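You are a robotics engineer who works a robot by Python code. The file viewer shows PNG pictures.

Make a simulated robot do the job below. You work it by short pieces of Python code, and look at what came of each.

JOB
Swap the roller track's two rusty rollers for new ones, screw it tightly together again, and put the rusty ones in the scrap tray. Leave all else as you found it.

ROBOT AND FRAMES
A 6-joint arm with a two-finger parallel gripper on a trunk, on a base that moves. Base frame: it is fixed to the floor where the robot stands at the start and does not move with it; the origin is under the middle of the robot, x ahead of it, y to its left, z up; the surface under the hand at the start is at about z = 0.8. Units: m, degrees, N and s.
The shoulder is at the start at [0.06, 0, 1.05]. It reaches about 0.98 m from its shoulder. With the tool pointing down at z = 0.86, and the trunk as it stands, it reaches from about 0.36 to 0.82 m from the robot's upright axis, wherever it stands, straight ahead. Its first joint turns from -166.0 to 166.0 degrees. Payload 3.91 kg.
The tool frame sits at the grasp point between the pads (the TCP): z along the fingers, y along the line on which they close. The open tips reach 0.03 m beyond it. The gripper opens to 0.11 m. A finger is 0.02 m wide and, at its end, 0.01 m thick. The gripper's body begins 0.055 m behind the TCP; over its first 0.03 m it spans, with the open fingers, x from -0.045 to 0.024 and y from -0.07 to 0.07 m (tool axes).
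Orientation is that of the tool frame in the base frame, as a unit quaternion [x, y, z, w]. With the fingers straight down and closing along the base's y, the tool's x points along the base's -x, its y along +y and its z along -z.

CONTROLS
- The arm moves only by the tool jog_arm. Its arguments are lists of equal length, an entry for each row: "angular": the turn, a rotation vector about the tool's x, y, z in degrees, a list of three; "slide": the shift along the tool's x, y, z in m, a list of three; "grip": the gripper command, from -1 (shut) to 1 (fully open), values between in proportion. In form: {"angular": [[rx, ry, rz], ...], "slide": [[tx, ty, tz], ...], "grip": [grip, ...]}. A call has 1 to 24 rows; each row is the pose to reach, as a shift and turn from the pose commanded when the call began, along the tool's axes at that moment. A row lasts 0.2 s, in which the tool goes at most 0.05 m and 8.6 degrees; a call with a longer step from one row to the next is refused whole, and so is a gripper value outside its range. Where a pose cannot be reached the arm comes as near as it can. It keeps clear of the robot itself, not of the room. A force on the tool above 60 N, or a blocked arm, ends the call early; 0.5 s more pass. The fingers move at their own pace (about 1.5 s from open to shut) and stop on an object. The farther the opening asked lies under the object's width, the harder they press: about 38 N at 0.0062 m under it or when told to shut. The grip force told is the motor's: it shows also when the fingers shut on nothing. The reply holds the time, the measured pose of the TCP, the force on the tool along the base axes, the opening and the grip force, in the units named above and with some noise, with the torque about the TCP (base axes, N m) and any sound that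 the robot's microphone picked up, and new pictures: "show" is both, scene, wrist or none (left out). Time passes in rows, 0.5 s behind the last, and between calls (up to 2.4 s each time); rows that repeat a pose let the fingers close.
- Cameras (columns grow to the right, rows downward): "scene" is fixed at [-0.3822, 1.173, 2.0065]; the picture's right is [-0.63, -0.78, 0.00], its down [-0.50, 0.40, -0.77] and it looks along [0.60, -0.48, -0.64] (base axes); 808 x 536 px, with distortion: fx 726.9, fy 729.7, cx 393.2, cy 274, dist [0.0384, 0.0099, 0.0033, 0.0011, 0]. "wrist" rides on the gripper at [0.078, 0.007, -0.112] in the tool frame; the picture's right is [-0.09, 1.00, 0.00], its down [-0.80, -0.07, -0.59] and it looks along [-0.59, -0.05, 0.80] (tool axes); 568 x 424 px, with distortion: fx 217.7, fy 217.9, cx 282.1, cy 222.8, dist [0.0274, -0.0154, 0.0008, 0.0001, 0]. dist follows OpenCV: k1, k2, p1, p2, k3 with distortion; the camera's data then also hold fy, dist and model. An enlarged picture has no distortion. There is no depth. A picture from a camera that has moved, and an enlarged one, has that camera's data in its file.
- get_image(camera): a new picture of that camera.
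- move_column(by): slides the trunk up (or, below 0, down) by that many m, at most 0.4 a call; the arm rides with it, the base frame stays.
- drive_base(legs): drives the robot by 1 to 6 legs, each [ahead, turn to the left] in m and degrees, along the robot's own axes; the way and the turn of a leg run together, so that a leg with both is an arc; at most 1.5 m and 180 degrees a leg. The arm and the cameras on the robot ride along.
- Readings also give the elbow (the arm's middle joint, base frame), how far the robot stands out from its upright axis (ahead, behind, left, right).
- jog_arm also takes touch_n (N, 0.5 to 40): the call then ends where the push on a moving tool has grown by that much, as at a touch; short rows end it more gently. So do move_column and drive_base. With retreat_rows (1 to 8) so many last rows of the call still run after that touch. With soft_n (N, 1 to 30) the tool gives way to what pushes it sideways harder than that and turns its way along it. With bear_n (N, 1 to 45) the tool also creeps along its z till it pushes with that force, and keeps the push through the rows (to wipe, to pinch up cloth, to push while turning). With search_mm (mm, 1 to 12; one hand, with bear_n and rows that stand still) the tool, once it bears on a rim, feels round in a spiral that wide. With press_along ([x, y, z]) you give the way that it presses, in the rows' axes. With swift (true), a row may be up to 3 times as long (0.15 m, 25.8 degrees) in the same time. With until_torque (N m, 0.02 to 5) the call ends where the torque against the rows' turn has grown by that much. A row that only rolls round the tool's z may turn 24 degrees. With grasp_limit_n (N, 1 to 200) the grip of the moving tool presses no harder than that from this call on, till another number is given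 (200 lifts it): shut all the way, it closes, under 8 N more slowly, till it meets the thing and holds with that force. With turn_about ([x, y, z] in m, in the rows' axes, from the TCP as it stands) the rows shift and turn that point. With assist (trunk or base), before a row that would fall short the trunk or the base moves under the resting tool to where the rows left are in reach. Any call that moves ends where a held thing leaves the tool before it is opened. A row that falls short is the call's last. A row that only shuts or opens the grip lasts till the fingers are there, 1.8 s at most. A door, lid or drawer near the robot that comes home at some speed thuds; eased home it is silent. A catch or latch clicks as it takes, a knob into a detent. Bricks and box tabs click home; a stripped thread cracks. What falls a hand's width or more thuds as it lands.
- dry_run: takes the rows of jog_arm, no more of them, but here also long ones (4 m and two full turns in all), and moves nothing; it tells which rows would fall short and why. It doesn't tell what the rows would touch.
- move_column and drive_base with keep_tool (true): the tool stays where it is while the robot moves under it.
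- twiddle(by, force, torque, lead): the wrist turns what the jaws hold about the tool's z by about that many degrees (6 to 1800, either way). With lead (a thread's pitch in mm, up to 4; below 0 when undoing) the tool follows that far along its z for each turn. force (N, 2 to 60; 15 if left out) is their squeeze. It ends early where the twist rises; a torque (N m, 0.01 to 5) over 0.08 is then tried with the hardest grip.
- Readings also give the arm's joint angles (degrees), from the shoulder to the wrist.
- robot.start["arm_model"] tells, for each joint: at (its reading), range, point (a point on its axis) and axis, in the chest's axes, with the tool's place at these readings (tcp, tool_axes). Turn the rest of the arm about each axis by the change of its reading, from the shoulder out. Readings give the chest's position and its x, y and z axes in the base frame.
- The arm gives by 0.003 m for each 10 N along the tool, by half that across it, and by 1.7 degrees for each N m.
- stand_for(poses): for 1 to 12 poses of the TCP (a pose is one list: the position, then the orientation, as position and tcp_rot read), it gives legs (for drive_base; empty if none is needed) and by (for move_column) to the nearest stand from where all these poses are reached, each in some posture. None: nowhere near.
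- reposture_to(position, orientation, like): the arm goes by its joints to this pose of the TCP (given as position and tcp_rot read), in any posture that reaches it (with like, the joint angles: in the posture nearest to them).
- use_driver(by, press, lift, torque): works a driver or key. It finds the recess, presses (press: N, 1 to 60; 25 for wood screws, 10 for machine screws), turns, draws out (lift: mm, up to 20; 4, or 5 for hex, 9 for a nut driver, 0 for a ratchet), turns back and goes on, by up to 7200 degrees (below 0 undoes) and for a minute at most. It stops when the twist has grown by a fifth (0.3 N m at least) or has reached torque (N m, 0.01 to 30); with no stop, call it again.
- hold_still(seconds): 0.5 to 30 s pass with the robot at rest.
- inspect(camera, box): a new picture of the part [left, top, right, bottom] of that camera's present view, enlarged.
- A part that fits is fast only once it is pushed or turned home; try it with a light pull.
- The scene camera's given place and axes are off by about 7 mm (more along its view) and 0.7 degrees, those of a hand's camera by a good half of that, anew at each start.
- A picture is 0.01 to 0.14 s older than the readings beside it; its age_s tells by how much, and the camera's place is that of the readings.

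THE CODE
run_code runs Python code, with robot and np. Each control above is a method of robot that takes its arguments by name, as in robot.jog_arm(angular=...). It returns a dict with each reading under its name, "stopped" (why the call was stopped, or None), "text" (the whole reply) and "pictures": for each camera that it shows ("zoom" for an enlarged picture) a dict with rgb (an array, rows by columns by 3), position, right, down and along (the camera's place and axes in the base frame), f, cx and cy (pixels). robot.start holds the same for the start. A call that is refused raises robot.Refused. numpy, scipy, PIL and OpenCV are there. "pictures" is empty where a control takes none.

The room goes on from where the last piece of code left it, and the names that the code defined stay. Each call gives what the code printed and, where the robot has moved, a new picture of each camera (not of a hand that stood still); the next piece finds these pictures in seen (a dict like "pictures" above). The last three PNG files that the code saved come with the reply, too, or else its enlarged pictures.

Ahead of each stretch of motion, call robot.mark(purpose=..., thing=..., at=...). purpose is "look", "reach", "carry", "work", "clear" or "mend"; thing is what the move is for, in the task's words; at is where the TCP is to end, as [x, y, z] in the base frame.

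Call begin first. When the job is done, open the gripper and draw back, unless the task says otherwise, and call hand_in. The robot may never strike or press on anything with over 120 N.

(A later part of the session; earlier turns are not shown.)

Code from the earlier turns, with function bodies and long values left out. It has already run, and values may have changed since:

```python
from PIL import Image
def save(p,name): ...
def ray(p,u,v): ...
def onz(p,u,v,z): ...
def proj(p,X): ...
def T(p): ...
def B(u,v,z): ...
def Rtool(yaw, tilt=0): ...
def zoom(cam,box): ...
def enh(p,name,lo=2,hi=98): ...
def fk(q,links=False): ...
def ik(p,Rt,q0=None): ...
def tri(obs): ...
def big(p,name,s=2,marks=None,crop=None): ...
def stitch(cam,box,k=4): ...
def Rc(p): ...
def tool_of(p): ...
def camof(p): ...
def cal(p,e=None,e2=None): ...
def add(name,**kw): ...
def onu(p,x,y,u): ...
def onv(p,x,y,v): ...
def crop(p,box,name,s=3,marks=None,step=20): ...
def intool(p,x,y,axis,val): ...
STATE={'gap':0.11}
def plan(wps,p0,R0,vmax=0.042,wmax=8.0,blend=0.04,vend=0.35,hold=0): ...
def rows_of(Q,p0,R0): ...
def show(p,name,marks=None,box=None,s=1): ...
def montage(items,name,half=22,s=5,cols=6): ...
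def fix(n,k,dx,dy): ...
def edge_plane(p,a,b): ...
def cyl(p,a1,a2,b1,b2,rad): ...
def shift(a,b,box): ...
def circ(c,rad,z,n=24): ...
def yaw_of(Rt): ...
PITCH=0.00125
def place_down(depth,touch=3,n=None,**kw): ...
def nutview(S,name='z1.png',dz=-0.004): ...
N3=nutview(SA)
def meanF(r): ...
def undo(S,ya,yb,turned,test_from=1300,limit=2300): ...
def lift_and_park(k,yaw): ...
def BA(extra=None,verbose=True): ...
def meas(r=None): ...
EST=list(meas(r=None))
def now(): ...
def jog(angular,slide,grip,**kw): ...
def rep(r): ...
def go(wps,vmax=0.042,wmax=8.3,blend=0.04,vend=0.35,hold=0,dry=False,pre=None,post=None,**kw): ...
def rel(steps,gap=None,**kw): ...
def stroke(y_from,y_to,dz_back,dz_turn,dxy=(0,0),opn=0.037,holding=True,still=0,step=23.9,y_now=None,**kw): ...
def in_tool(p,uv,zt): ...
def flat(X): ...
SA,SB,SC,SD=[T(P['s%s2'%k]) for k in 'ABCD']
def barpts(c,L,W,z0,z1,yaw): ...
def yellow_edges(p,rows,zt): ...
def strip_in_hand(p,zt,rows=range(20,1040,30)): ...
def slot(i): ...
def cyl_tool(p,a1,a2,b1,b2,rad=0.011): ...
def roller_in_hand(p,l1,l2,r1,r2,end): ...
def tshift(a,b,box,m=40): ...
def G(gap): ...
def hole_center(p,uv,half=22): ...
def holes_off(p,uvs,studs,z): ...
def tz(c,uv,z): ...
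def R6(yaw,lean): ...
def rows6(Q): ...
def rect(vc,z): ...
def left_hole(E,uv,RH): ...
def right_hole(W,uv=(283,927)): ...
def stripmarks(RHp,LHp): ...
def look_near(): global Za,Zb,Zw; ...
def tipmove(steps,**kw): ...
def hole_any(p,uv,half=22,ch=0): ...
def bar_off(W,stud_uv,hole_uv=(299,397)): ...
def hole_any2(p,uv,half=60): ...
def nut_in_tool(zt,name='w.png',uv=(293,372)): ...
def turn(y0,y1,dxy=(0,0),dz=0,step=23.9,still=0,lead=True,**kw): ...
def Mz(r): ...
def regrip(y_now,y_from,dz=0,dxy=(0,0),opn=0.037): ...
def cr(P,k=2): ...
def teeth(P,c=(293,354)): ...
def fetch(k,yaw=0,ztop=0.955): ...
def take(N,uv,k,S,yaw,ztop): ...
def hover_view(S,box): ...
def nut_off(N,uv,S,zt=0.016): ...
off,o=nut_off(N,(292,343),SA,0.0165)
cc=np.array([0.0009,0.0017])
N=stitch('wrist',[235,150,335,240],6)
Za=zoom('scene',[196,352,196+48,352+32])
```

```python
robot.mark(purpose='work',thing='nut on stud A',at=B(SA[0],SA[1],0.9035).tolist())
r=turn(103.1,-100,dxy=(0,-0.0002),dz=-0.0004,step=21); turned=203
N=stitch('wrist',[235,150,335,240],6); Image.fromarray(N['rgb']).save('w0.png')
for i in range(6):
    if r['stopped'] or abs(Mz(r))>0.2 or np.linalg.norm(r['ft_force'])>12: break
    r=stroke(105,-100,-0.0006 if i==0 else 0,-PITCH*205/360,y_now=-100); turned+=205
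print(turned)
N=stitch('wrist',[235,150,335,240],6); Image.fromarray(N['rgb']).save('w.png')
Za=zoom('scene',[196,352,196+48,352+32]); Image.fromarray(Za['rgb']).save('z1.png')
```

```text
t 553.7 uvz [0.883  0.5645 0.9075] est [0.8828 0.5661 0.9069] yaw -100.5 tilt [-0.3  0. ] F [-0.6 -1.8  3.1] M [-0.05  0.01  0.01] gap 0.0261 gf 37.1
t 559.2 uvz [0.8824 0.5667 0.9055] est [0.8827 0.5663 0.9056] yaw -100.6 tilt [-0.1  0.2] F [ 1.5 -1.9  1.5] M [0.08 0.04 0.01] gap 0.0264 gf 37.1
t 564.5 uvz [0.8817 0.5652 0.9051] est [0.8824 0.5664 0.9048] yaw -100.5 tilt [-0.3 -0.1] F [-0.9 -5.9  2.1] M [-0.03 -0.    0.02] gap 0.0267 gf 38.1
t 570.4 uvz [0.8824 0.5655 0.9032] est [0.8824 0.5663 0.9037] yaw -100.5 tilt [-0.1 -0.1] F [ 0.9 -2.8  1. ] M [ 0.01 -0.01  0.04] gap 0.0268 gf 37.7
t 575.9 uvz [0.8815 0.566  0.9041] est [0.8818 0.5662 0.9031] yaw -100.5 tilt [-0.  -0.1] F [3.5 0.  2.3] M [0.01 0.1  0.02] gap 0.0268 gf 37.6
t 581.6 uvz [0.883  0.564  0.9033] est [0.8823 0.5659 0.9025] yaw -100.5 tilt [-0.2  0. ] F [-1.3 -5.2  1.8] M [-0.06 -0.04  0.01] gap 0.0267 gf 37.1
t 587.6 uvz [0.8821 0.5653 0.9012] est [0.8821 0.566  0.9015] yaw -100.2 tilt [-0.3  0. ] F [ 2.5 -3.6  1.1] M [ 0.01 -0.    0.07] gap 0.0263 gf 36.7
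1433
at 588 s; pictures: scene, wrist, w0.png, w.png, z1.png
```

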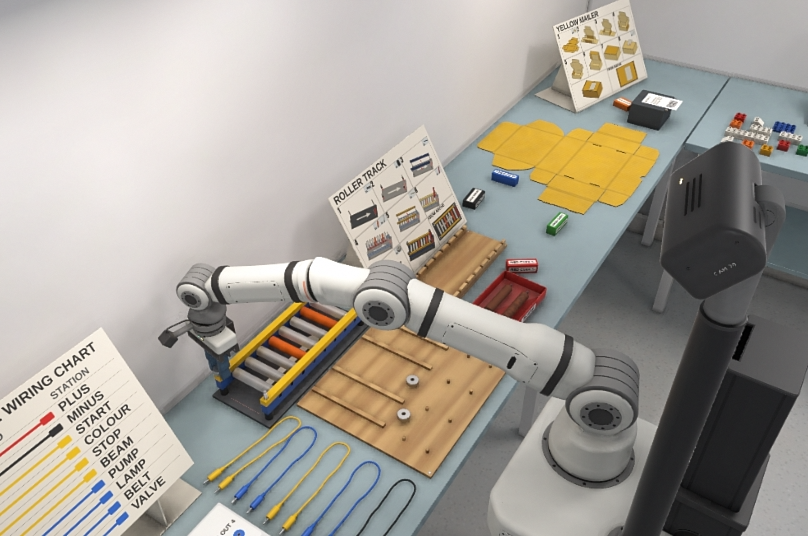

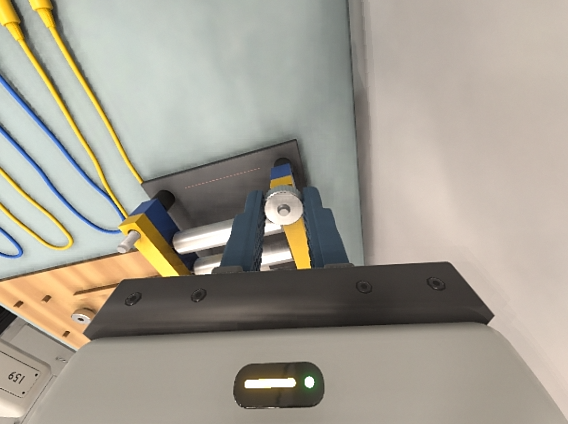

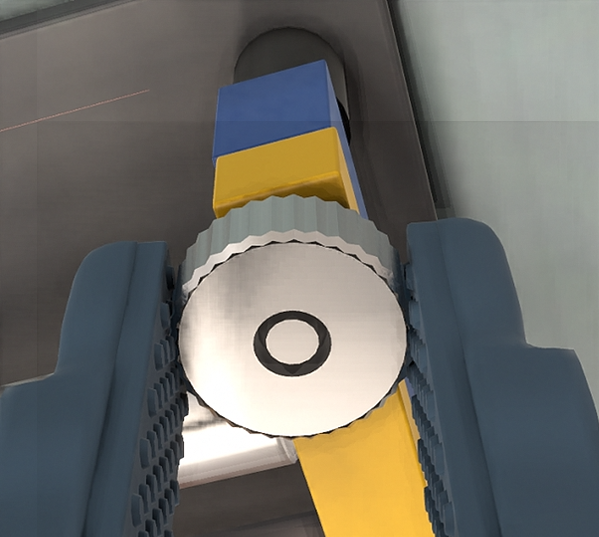

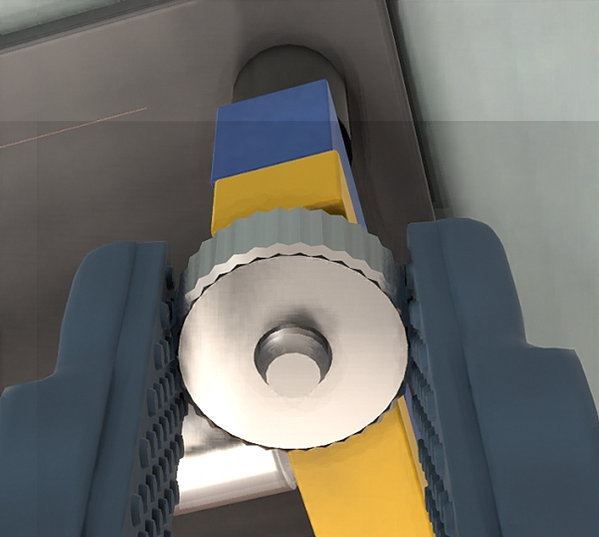

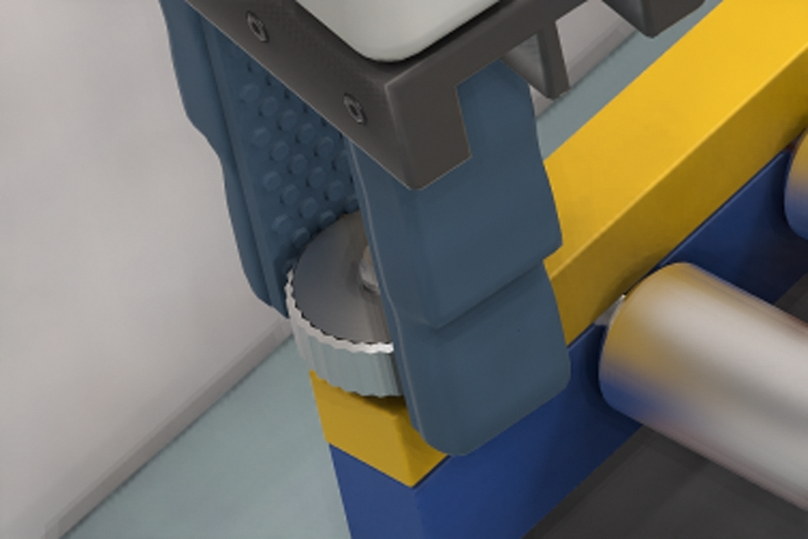

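```python
def tighten(hi,lo,dz=0,dxy=(0,0),tq=0.48):
    global turned
    for i in range(3):
        regrip(yaw_of(EST[1]),hi,dz=dz if i==0 else 0,dxy=dxy if i==0 else (0,0))
        r=turn(hi,lo,step=13,until_torque=tq)
        y=yaw_of(STATE['meas'][1]); turned+=hi-y; print('turned',turned)
        if r['stopped'] or Mz(r)>0.35: break
    return r
r=tighten(105,-100,dz=0.0013,dxy=(0.0002,-0.0003))
N=stitch('wrist',[235,150,335,240],6); Image.fromarray(np.hstack([cr(N3,3),cr(N,3)])).save('w.png')
```

```text
t 590.7 uvz [0.8837 0.566  0.9035] est [0.8827 0.5658 0.903 ] yaw 105.2 tilt [0.  0.2] F [-1.3 -0.5  0.1] M [0.01 0.09 0.05] gap 0.0265 gf 23.4
t 596.3 uvz [0.883  0.5663 0.9029] est [0.8828 0.566  0.9025] yaw -99.8 tilt [-0.1  0.3] F [-0.9 -0.  -0.1] M [-0.02  0.02  0.08] gap 0.0264 gf 37.9
turned 1637.7786933726547
t 600.1 uvz [0.8828 0.5661 0.9038] est [0.8828 0.566  0.9029] yaw 105.2 tilt [ 0.2 -0.1] F [-0.4  1.3  0.5] M [-0.02  0.07 -0.01] gap 0.0265 gf 36.8
t 601.6 uvz [0.8828 0.5661 0.9038] est [0.8828 0.5661 0.9038] yaw 71.6 tilt [-0.1 -0.1] F [ 1.9 -0.9  1. ] M [ 0.03 -0.02 -0.07] gap 0.0266 gf 37.3 STOP stopped in row 4: the torque grew by the amount asked; the commanded p
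turned 1671.1458591542676
at 602 s; pictures: scene, wrist, w.png
```

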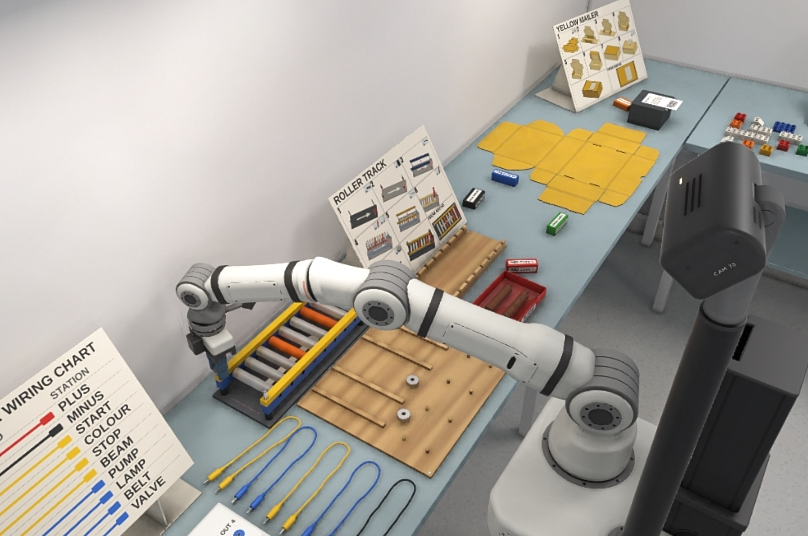

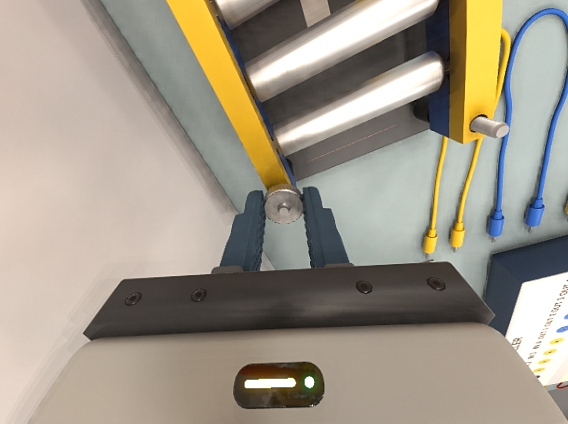

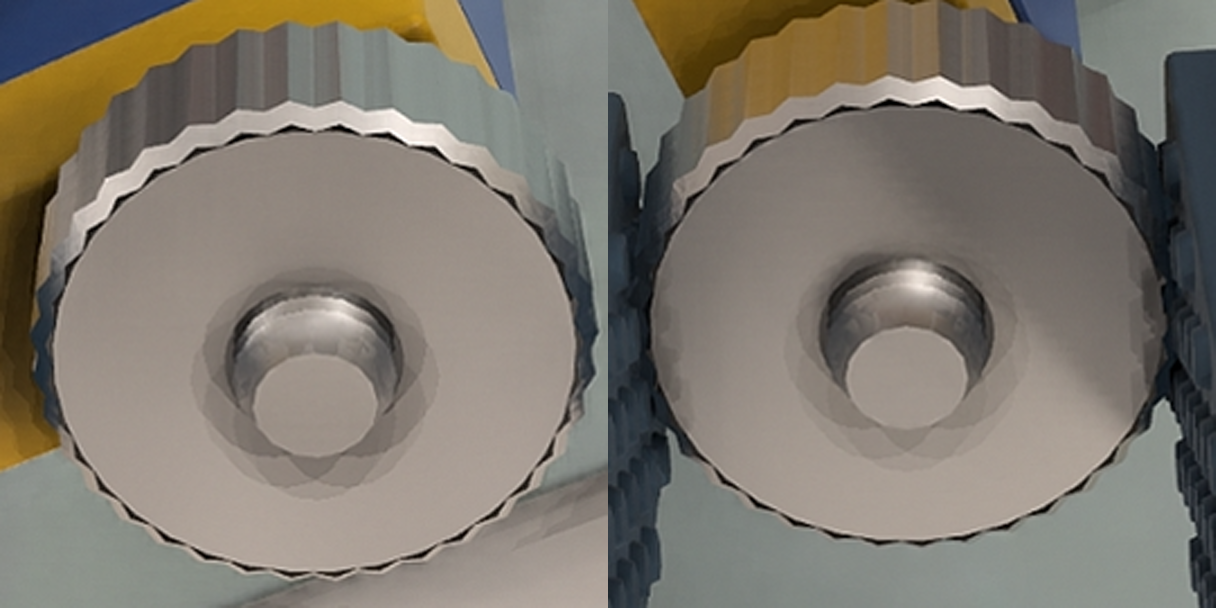

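```python
Nb=N; y0=yaw_of(STATE['meas'][1])
r=turn(y0,y0-25,step=8.4,until_torque=0.85,lead=False)
print('hand turned',y0-yaw_of(STATE['meas'][1]))
N=stitch('wrist',[235,150,335,240],6)
Image.fromarray(np.hstack([cr(Nb,3),cr(N,3)])).save('w.png')
```

```text
t 602.9 uvz [0.8829 0.5669 0.9031] est [0.8826 0.5665 0.9036] yaw 47.6 tilt [-0.2 -0.3] F [ 2.6 -1.8  0.1] M [-0.03 -0.03  0.2 ] gap 0.0265 gf 37.1
hand turned 24.05092157985426
at 603 s; pictures: scene, wrist, w.png
```

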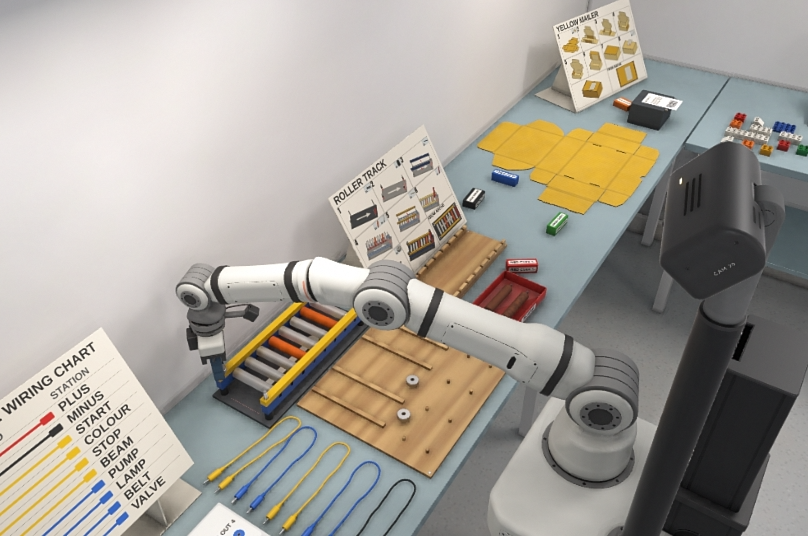

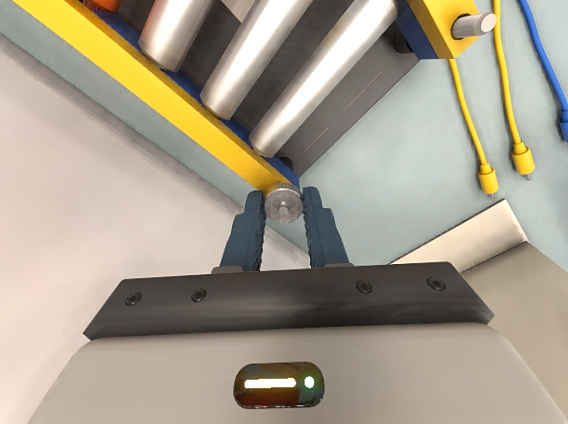

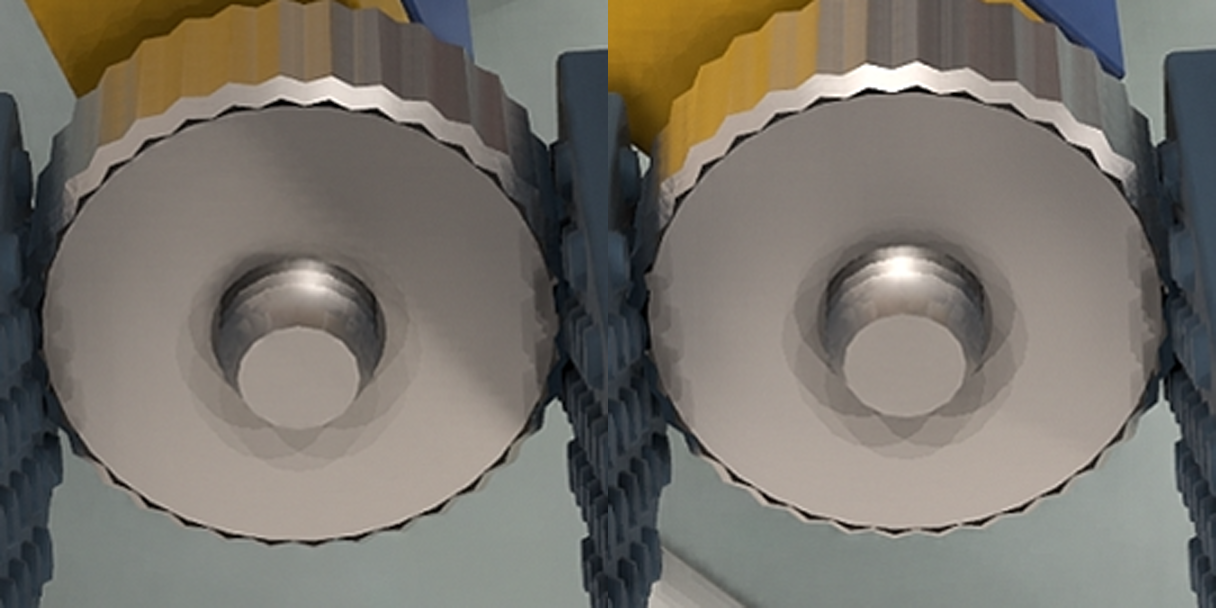

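```python
N=fetch('B',yaw=90,ztop=0.945)
Za=zoom('scene',[196,352,196+67,352+44]); Image.fromarray(Za['rgb']).save('z1.png')
```

```text
t 606.5 uvz [0.5266 0.4161 0.8388] est [0.5263 0.4154 0.8393] yaw 90.1 tilt [-0.1 -0. ] F [-0.2  0.6  0.1] M [-0.    0.02 -0.01] gap 0.0393 gf 0.0
at 607 s; pictures: scene, wrist, w.png, z1.png
```

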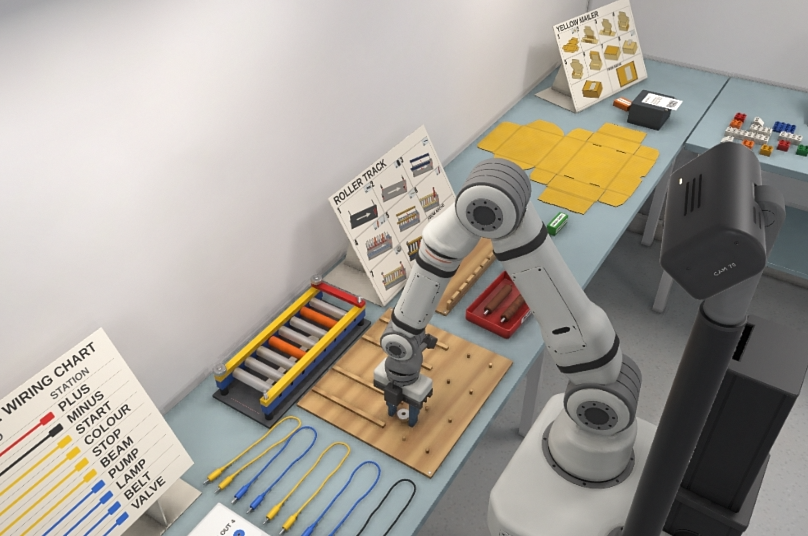

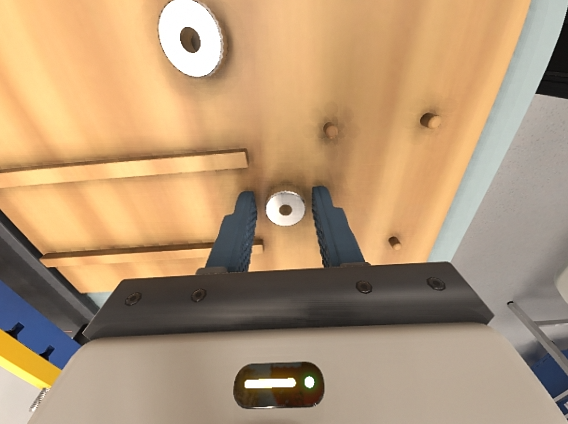

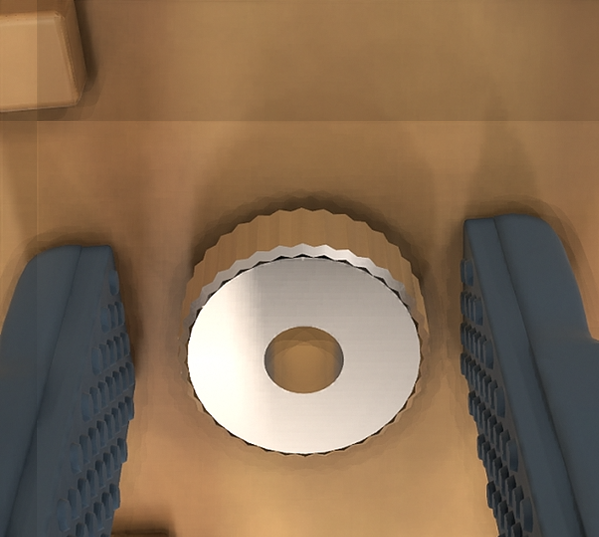

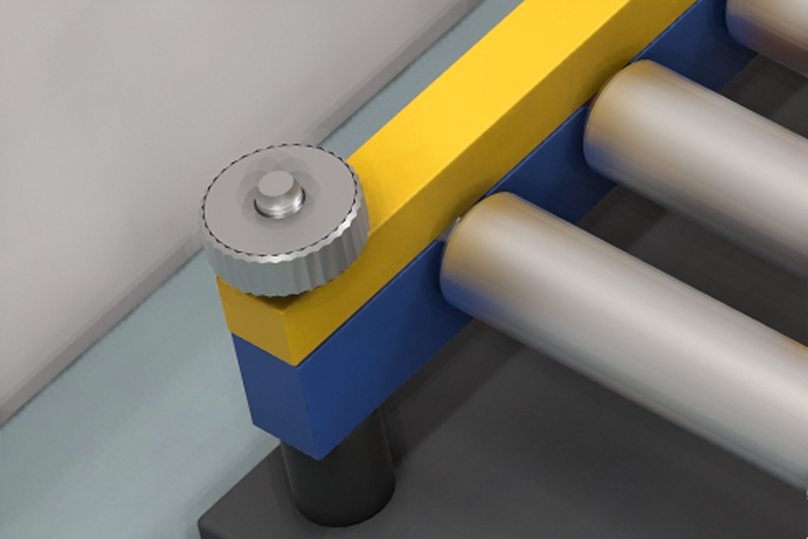

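```python
r=take(N,(304,360),'B',SB,150,0.948)
N=hover_view(SB,[244,368,244+48,368+32])
```

```text
[-1.2184  0.7419 -0.0006] 0.000995451187848051
t 607.9 uvz [0.5249 0.4161 0.839 ] est [0.525  0.4161 0.8399] yaw 90.1 tilt [-0.2 -0.1] F [0.7 0.1 0.6] M [ 0.   -0.03 -0.01] gap 0.027 gf 37.2
t 610.8 uvz [0.7595 0.5635 0.9257] est [0.7595 0.5638 0.9262] yaw 150.1 tilt [ 0.1 -0.1] F [-0.1  0.6 -0.1] M [ 0.03 -0.02  0.01] gap 0.027 gf 37.3
at 611 s; pictures: scene, wrist, w.png, z1.png
```

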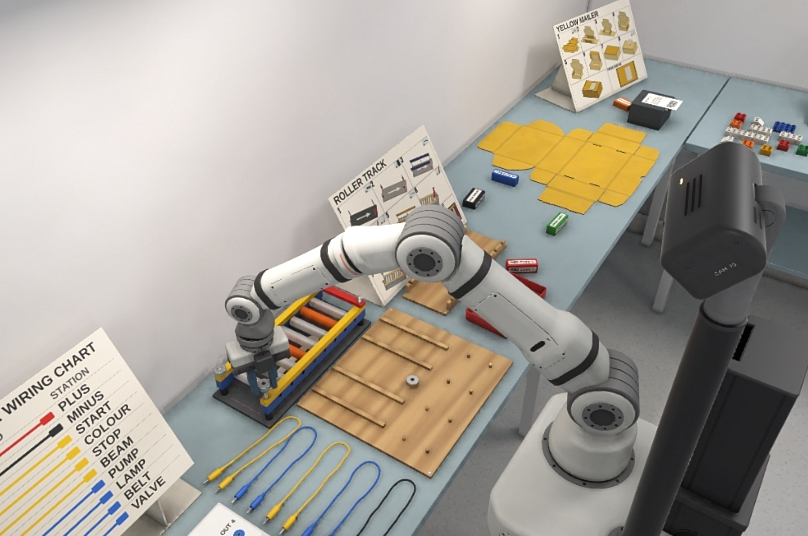

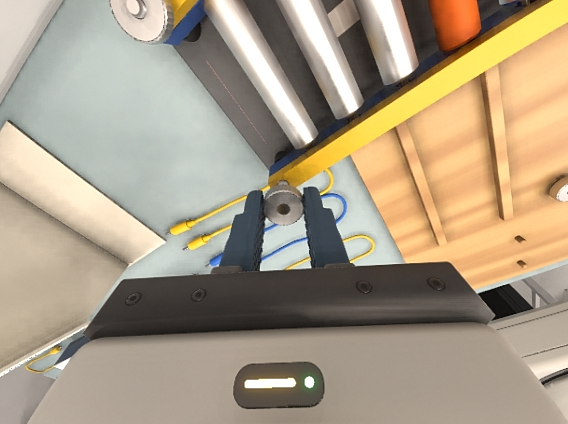

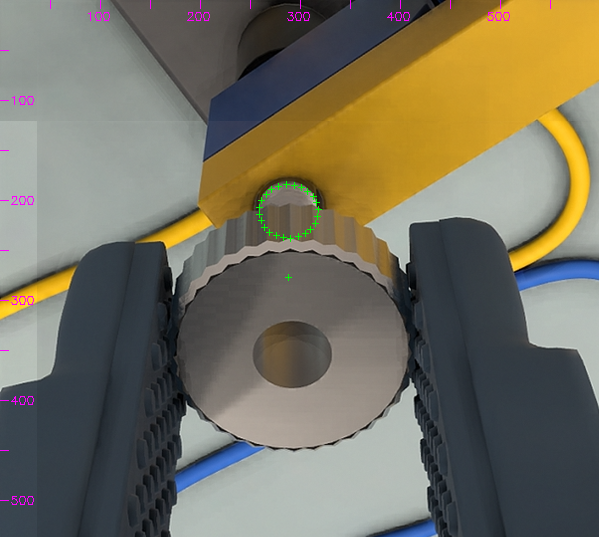

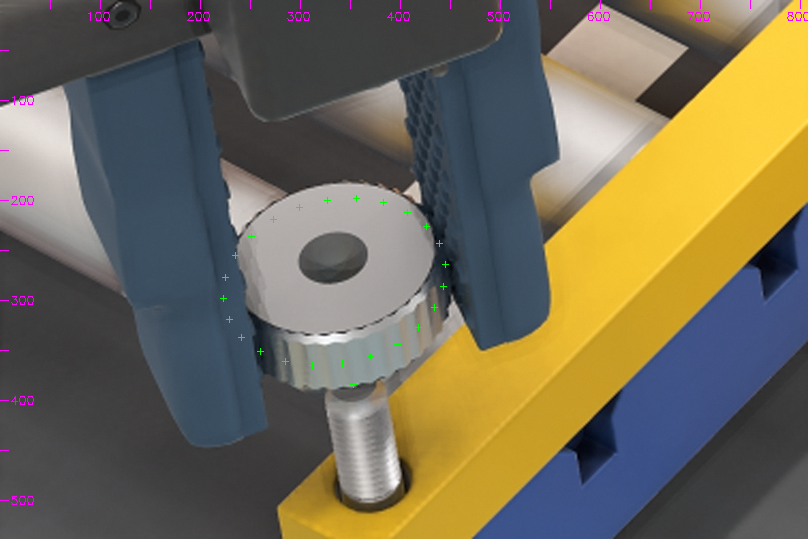

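```python
from scipy.optimize import least_squares
def solve_nut(N,nut_uv,front_uv,Zs,hole_uv,stud_uv,S,zt):
    pt,Rt=tool_of(N); o=in_tool(N,nut_uv,zt); cs=cal(Zs); cn=cal(N)
    sb=np.array(stud_uv)-proj(cs,B(*S))[0] if stud_uv is not None else 0
    def res(d):
        dd=B(*(d*1e-3)); a=(proj(cs,pt+Rt@o+dd)[0]+sb-hole_uv)/8.0
        fr=B(S[0],S[1],S[2]-0.0183)+Rt@np.array([0.004,0,0]); b=(proj(cn,fr-dd)[0]-front_uv)/7.0
        return np.r_[a,b,d[2]/2.5]
    s=least_squares(res,np.zeros(3)); return (T(pt+Rt@o)-S)*1e3+s.x,s.x,s.fun.round(2),T(pt)
Zs=zoom('scene',[244,368,244+48,368+32])
print(solve_nut(N,(292,354),(286,182),Zs,(333,257),None,SB,0.0148))
```

```text
(array([ 1.2947, -1.5001, 21.5747]), array([ 0.3698, -0.3684,  1.487 ]), array([-0.06,  0.26, -0.13,  0.16,  0.59]), array([0.7603, 0.5631, 0.926 ]))
at 611 s; pictures: 1300_zoom.png
```

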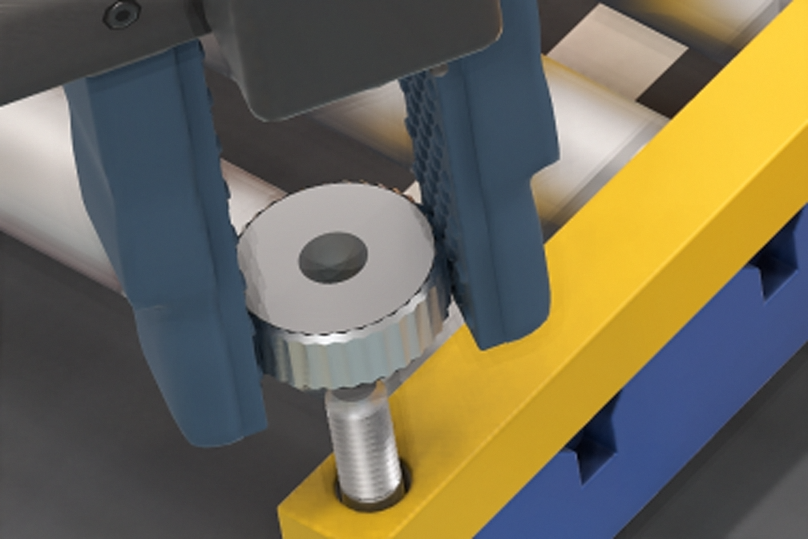

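```python
cc=np.array([-0.0006,0.0008])
r=rel([(*cc,-z) for z in (0.001,0.003,0.005,0.007,0.009,0.012,0.015,0.017,0.019,0.021,0.023)],touch_n=5)
N=stitch('wrist',[235,150,335,240],6); Image.fromarray(N['rgb']).save('w.png')
Za=zoom('scene',[244,372,244+48,372+32]); Image.fromarray(Za['rgb']).save('z1.png')
```

```text
t 612.7 uvz [0.7593 0.5639 0.9193] est [0.7593 0.5639 0.9193] yaw 150.1 tilt [0.1 0. ] F [1.3 1.4 1.4] M [-0.   -0.01 -0.03] gap 0.027 gf 37.4 STOP stopped in row 7: the force on the tool changed by as much as was aske
at 613 s; pictures: scene, wrist, w.png, z1.png
```

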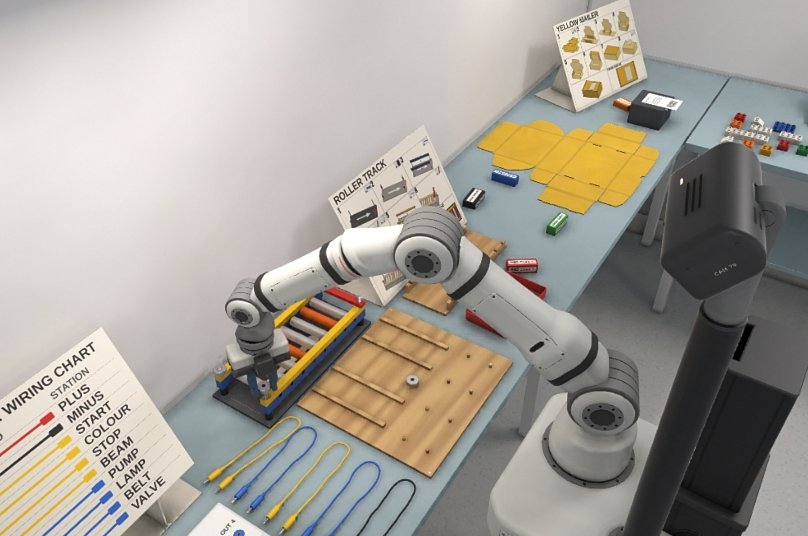

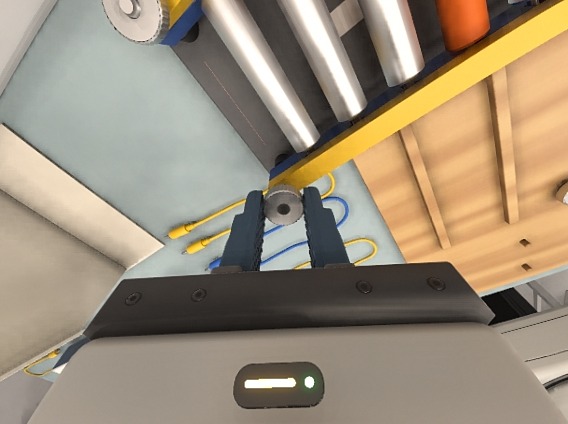

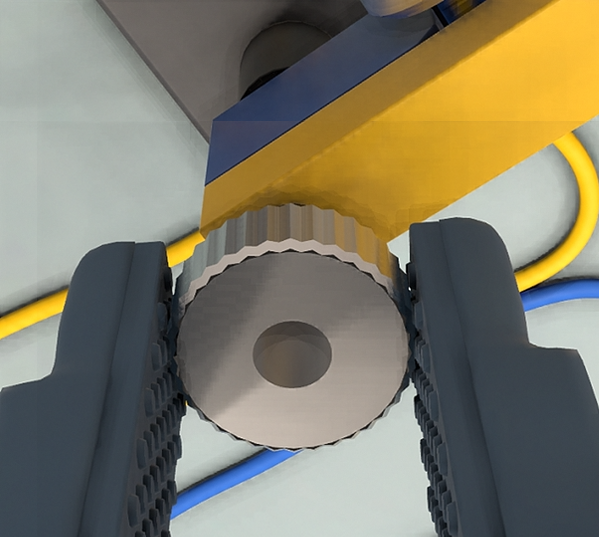

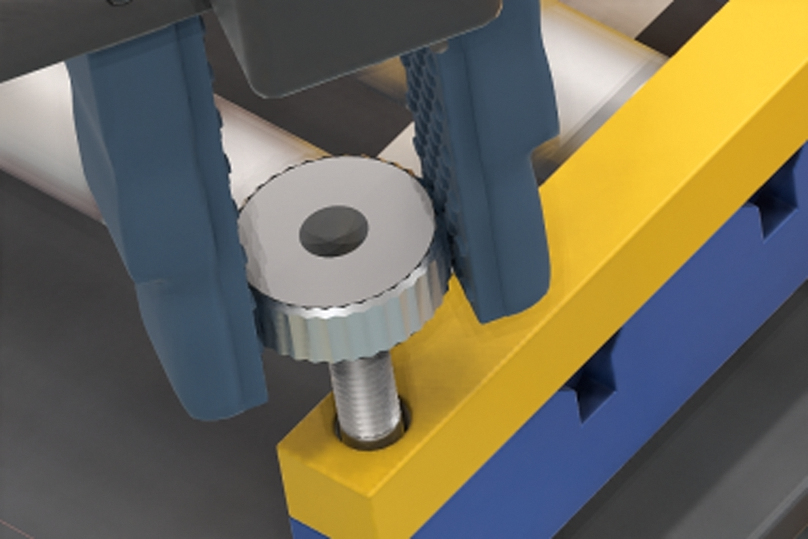

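```python
cc=np.array([-0.0018,0.0014])
r=rel([(*(cc*0.4),-0.0002),(*(cc*0.8),-0.0005),(*(cc*1.1),-0.0008),(*cc,-0.002)]+[(*cc,-z) for z in (0.004,0.007,0.010,0.012,0.014,0.016)],touch_n=6)
N=stitch('wrist',[235,150,335,240],6); Image.fromarray(N['rgb']).save('w.png')
Za=zoom('scene',[244,372,244+48,372+32]); Image.fromarray(Za['rgb']).save('z1.png')
```

```text
t 615.0 uvz [0.7583 0.5649 0.905 ] est [0.7576 0.5651 0.9033] yaw 150.1 tilt [ 0.1 -0.1] F [1.3 0.7 5.4] M [-0.03 -0.01  0.  ] gap 0.027 gf 37.2
at 615 s; pictures: scene, wrist, w.png, z1.png
```

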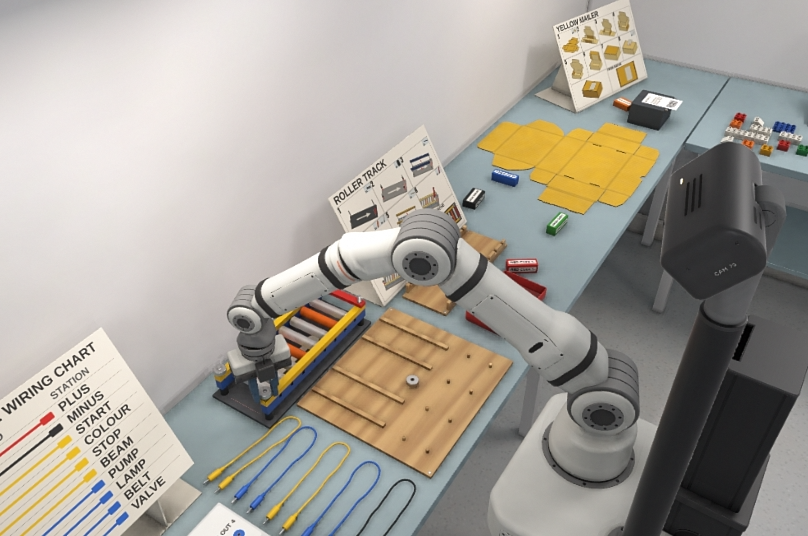

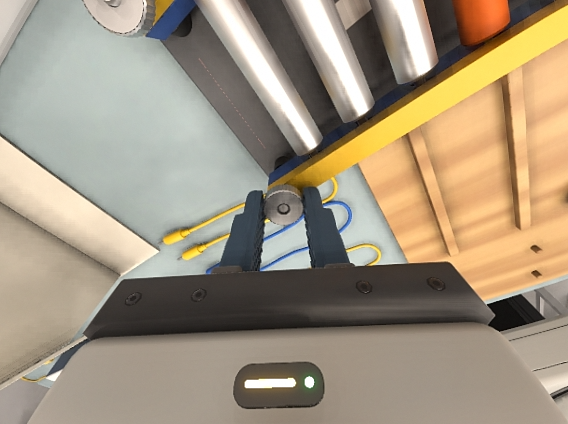

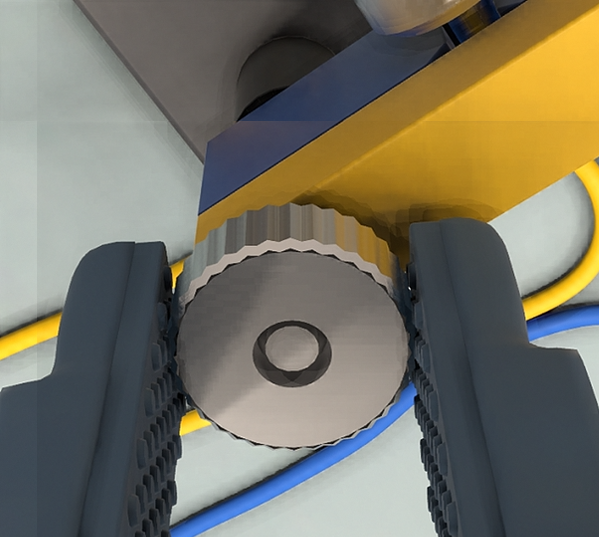

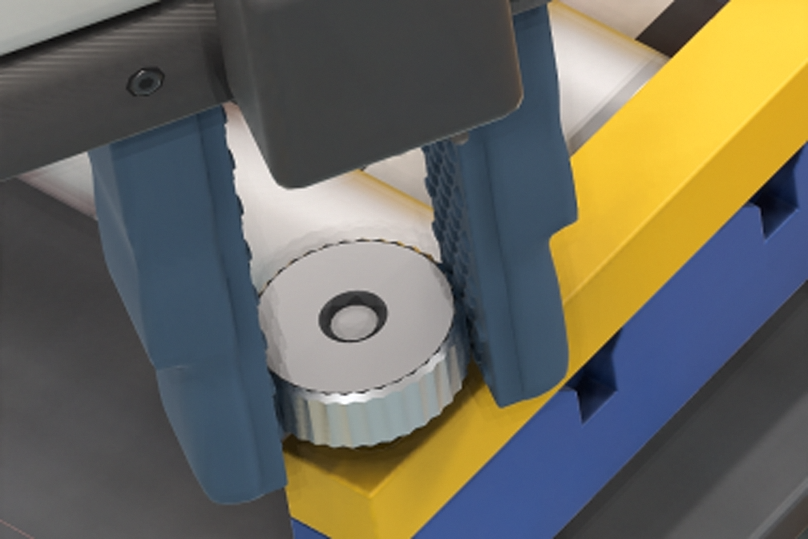

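```python
robot.mark(purpose='work',thing='nut on stud B',at=B(SB[0],SB[1],0.9035).tolist())
r=turn(150.1,-140,dxy=(0.0004,0.0),dz=0.0012,step=22.5); turned=290
N=stitch('wrist',[235,150,335,240],6); Image.fromarray(N['rgb']).save('w0.png')
for i in range(4):
    if r['stopped'] or abs(Mz(r))>0.2 or np.linalg.norm(r['ft_force'])>12: break
    regrip(-140,160,dz=(0.9068-T(EST[0])[2]) if i==0 else 0,dxy=(0.0004,-0.0002) if i==0 else (0,0))
    r=turn(160,-140); turned+=300
print(turned)
N=stitch('wrist',[235,150,335,240],6); Image.fromarray(N['rgb']).save('w.png')
```

```text
t 618.1 uvz [0.7574 0.563  0.9044] est [0.7576 0.5651 0.9036] yaw -139.9 tilt [-0.2 -0.1] F [ 2.7 -7.8  2. ] M [-0.11 -0.06  0.02] gap 0.027 gf 37.3
t 622.9 uvz [0.7579 0.564  0.9063] est [0.758  0.5646 0.9066] yaw 160.0 tilt [0.1 0.2] F [-1.8 -1.1  0.4] M [-0.03  0.02  0.05] gap 0.0271 gf 26.8
t 625.8 uvz [0.7578 0.5647 0.906 ] est [0.7576 0.5647 0.9057] yaw -140.1 tilt [ 0.2 -0.4] F [ 4.4 -1.2  0.8] M [-0.06 -0.04  0.03] gap 0.027 gf 37.3
t 630.7 uvz [0.7567 0.5652 0.906 ] est [0.7572 0.565  0.9057] yaw 159.8 tilt [-0.  -0.3] F [ 1.3 -2.6  1.1] M [-0.14  0.05  0.04] gap 0.027 gf 37.9
t 633.8 uvz [0.757  0.5642 0.905 ] est [0.7573 0.565  0.9048] yaw -140.6 tilt [-0.1  0.1] F [-1.9 -2.5 -0.2] M [-0.17 -0.16  0.02] gap 0.027 gf 36.9
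t 638.3 uvz [0.7581 0.5647 0.9042] est [0.7576 0.5649 0.9046] yaw 160.0 tilt [-0.1 -0.1] F [ 0.1  1.3 -0.6] M [-0.13  0.14  0.03] gap 0.0267 gf 37.3
t 641.3 uvz [0.7571 0.5633 0.9038] est [0.7573 0.5647 0.9037] yaw -140.3 tilt [-0.  -0.1] F [ 1.3 -3.4 -0.6] M [-0.04  0.   -0.02] gap 0.0267 gf 37.6
t 645.8 uvz [0.7578 0.5639 0.9032] est [0.7574 0.5644 0.9035] yaw 160.0 tilt [0.2 0.1] F [-0.2 -0.6  0.2] M [-0.01 -0.03  0.01] gap 0.0267 gf 37.4
t 649.1 uvz [0.7577 0.5642 0.9027] est [0.7576 0.5647 0.9026] yaw -140.2 tilt [-0.1 -0. ] F [-1.  -4.  -0.2] M [0.04 0.04 0.16] gap 0.0267 gf 37.1
1490
at 649 s; pictures: scene, wrist, w0.png, w.png
```

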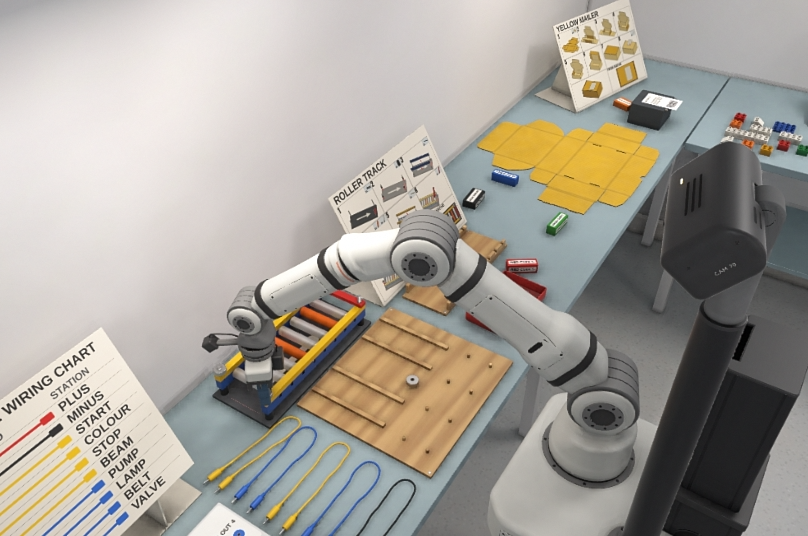

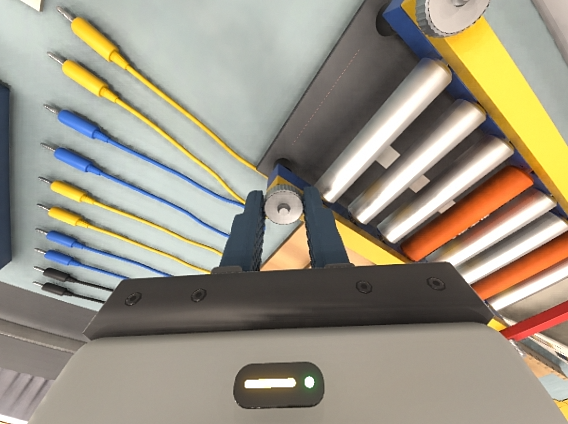

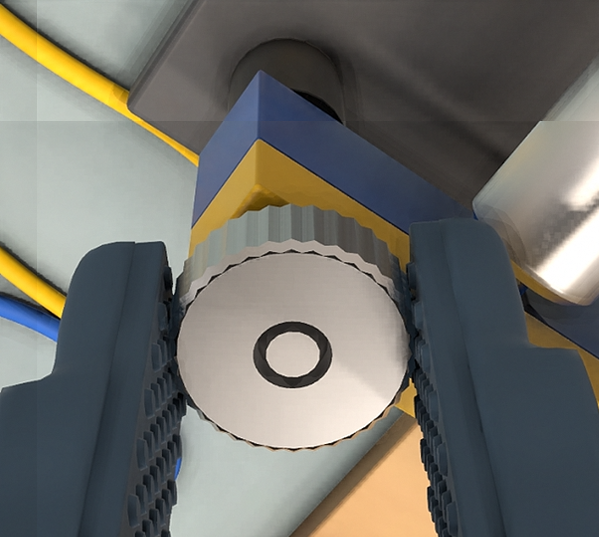

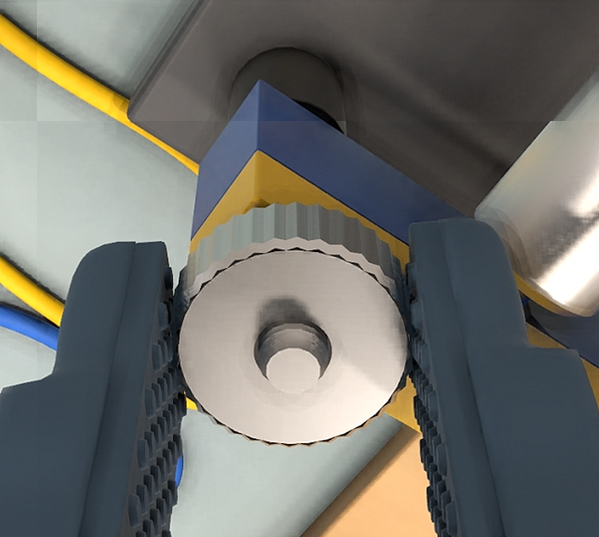

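```python
regrip(-140,100,dz=0.0004)
r=turn(100,-140,step=13,until_torque=0.48)
y0=yaw_of(STATE['meas'][1]); turned+=100-y0; print('turned',turned)
Nb=stitch('wrist',[235,150,335,240],6)
if r['stopped'] and y0>-112:
    r=turn(y0,y0-28,step=9.4,until_torque=0.85,lead=False); print('hand turned',y0-yaw_of(STATE['meas'][1]))
N=stitch('wrist',[235,150,335,240],6)
Image.fromarray(np.hstack([cr(Nb,3),cr(N,3)])).save('w.png')
```

```text
t 653.3 uvz [0.759  0.5636 0.9028] est [0.758  0.5643 0.9029] yaw 100.1 tilt [ 0.1 -0.2] F [2.8 0.5 0.4] M [-0.02 -0.03  0.05] gap 0.0266 gf 27.5
t 660.7 uvz [0.758  0.5645 0.9027] est [0.758  0.5644 0.9023] yaw -139.5 tilt [ 0.1 -0.5] F [ 2.2 -0.8  1.1] M [-0.04 -0.07  0.44] gap 0.0268 gf 36.8
turned 1729.461175163103
at 661 s; pictures: scene, wrist, w.png
```

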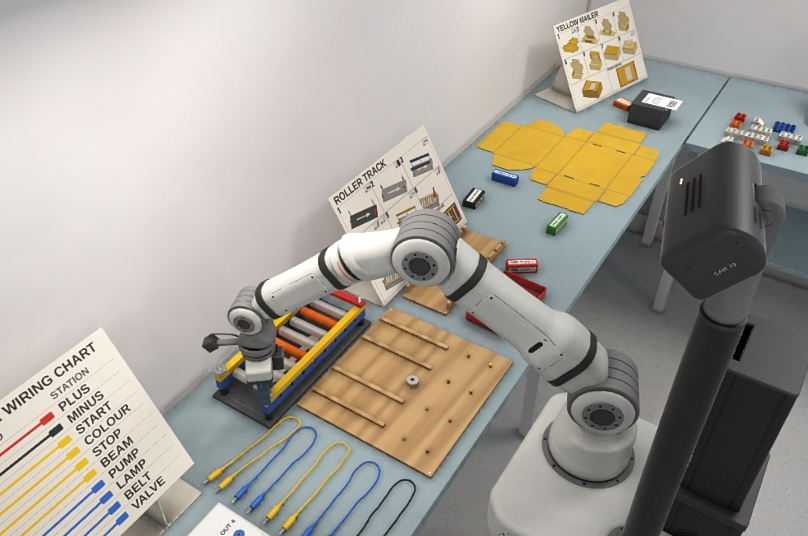

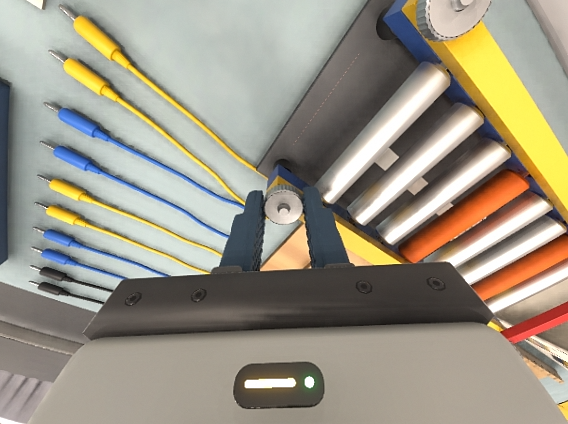

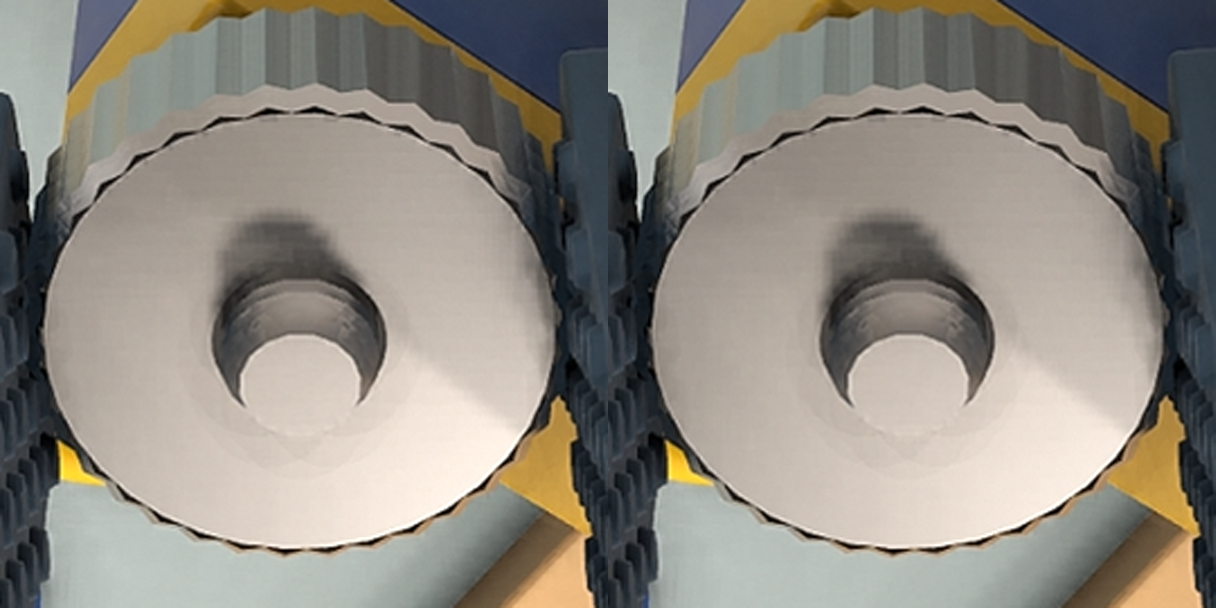

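```python
N=fetch('D',yaw=-25,ztop=0.945)
Za=zoom('scene',[240,368,240+67,368+44]); Image.fromarray(Za['rgb']).save('z1.png')
```

```text
t 665.1 uvz [0.5596 0.3269 0.8411] est [0.5598 0.3264 0.8408] yaw -25.3 tilt [0.2 0.3] F [-0.9 -0.8 -0.5] M [-0.03 -0.01  0.  ] gap 0.0396 gf 0.0
at 665 s; pictures: scene, wrist, w.png, z1.png
```

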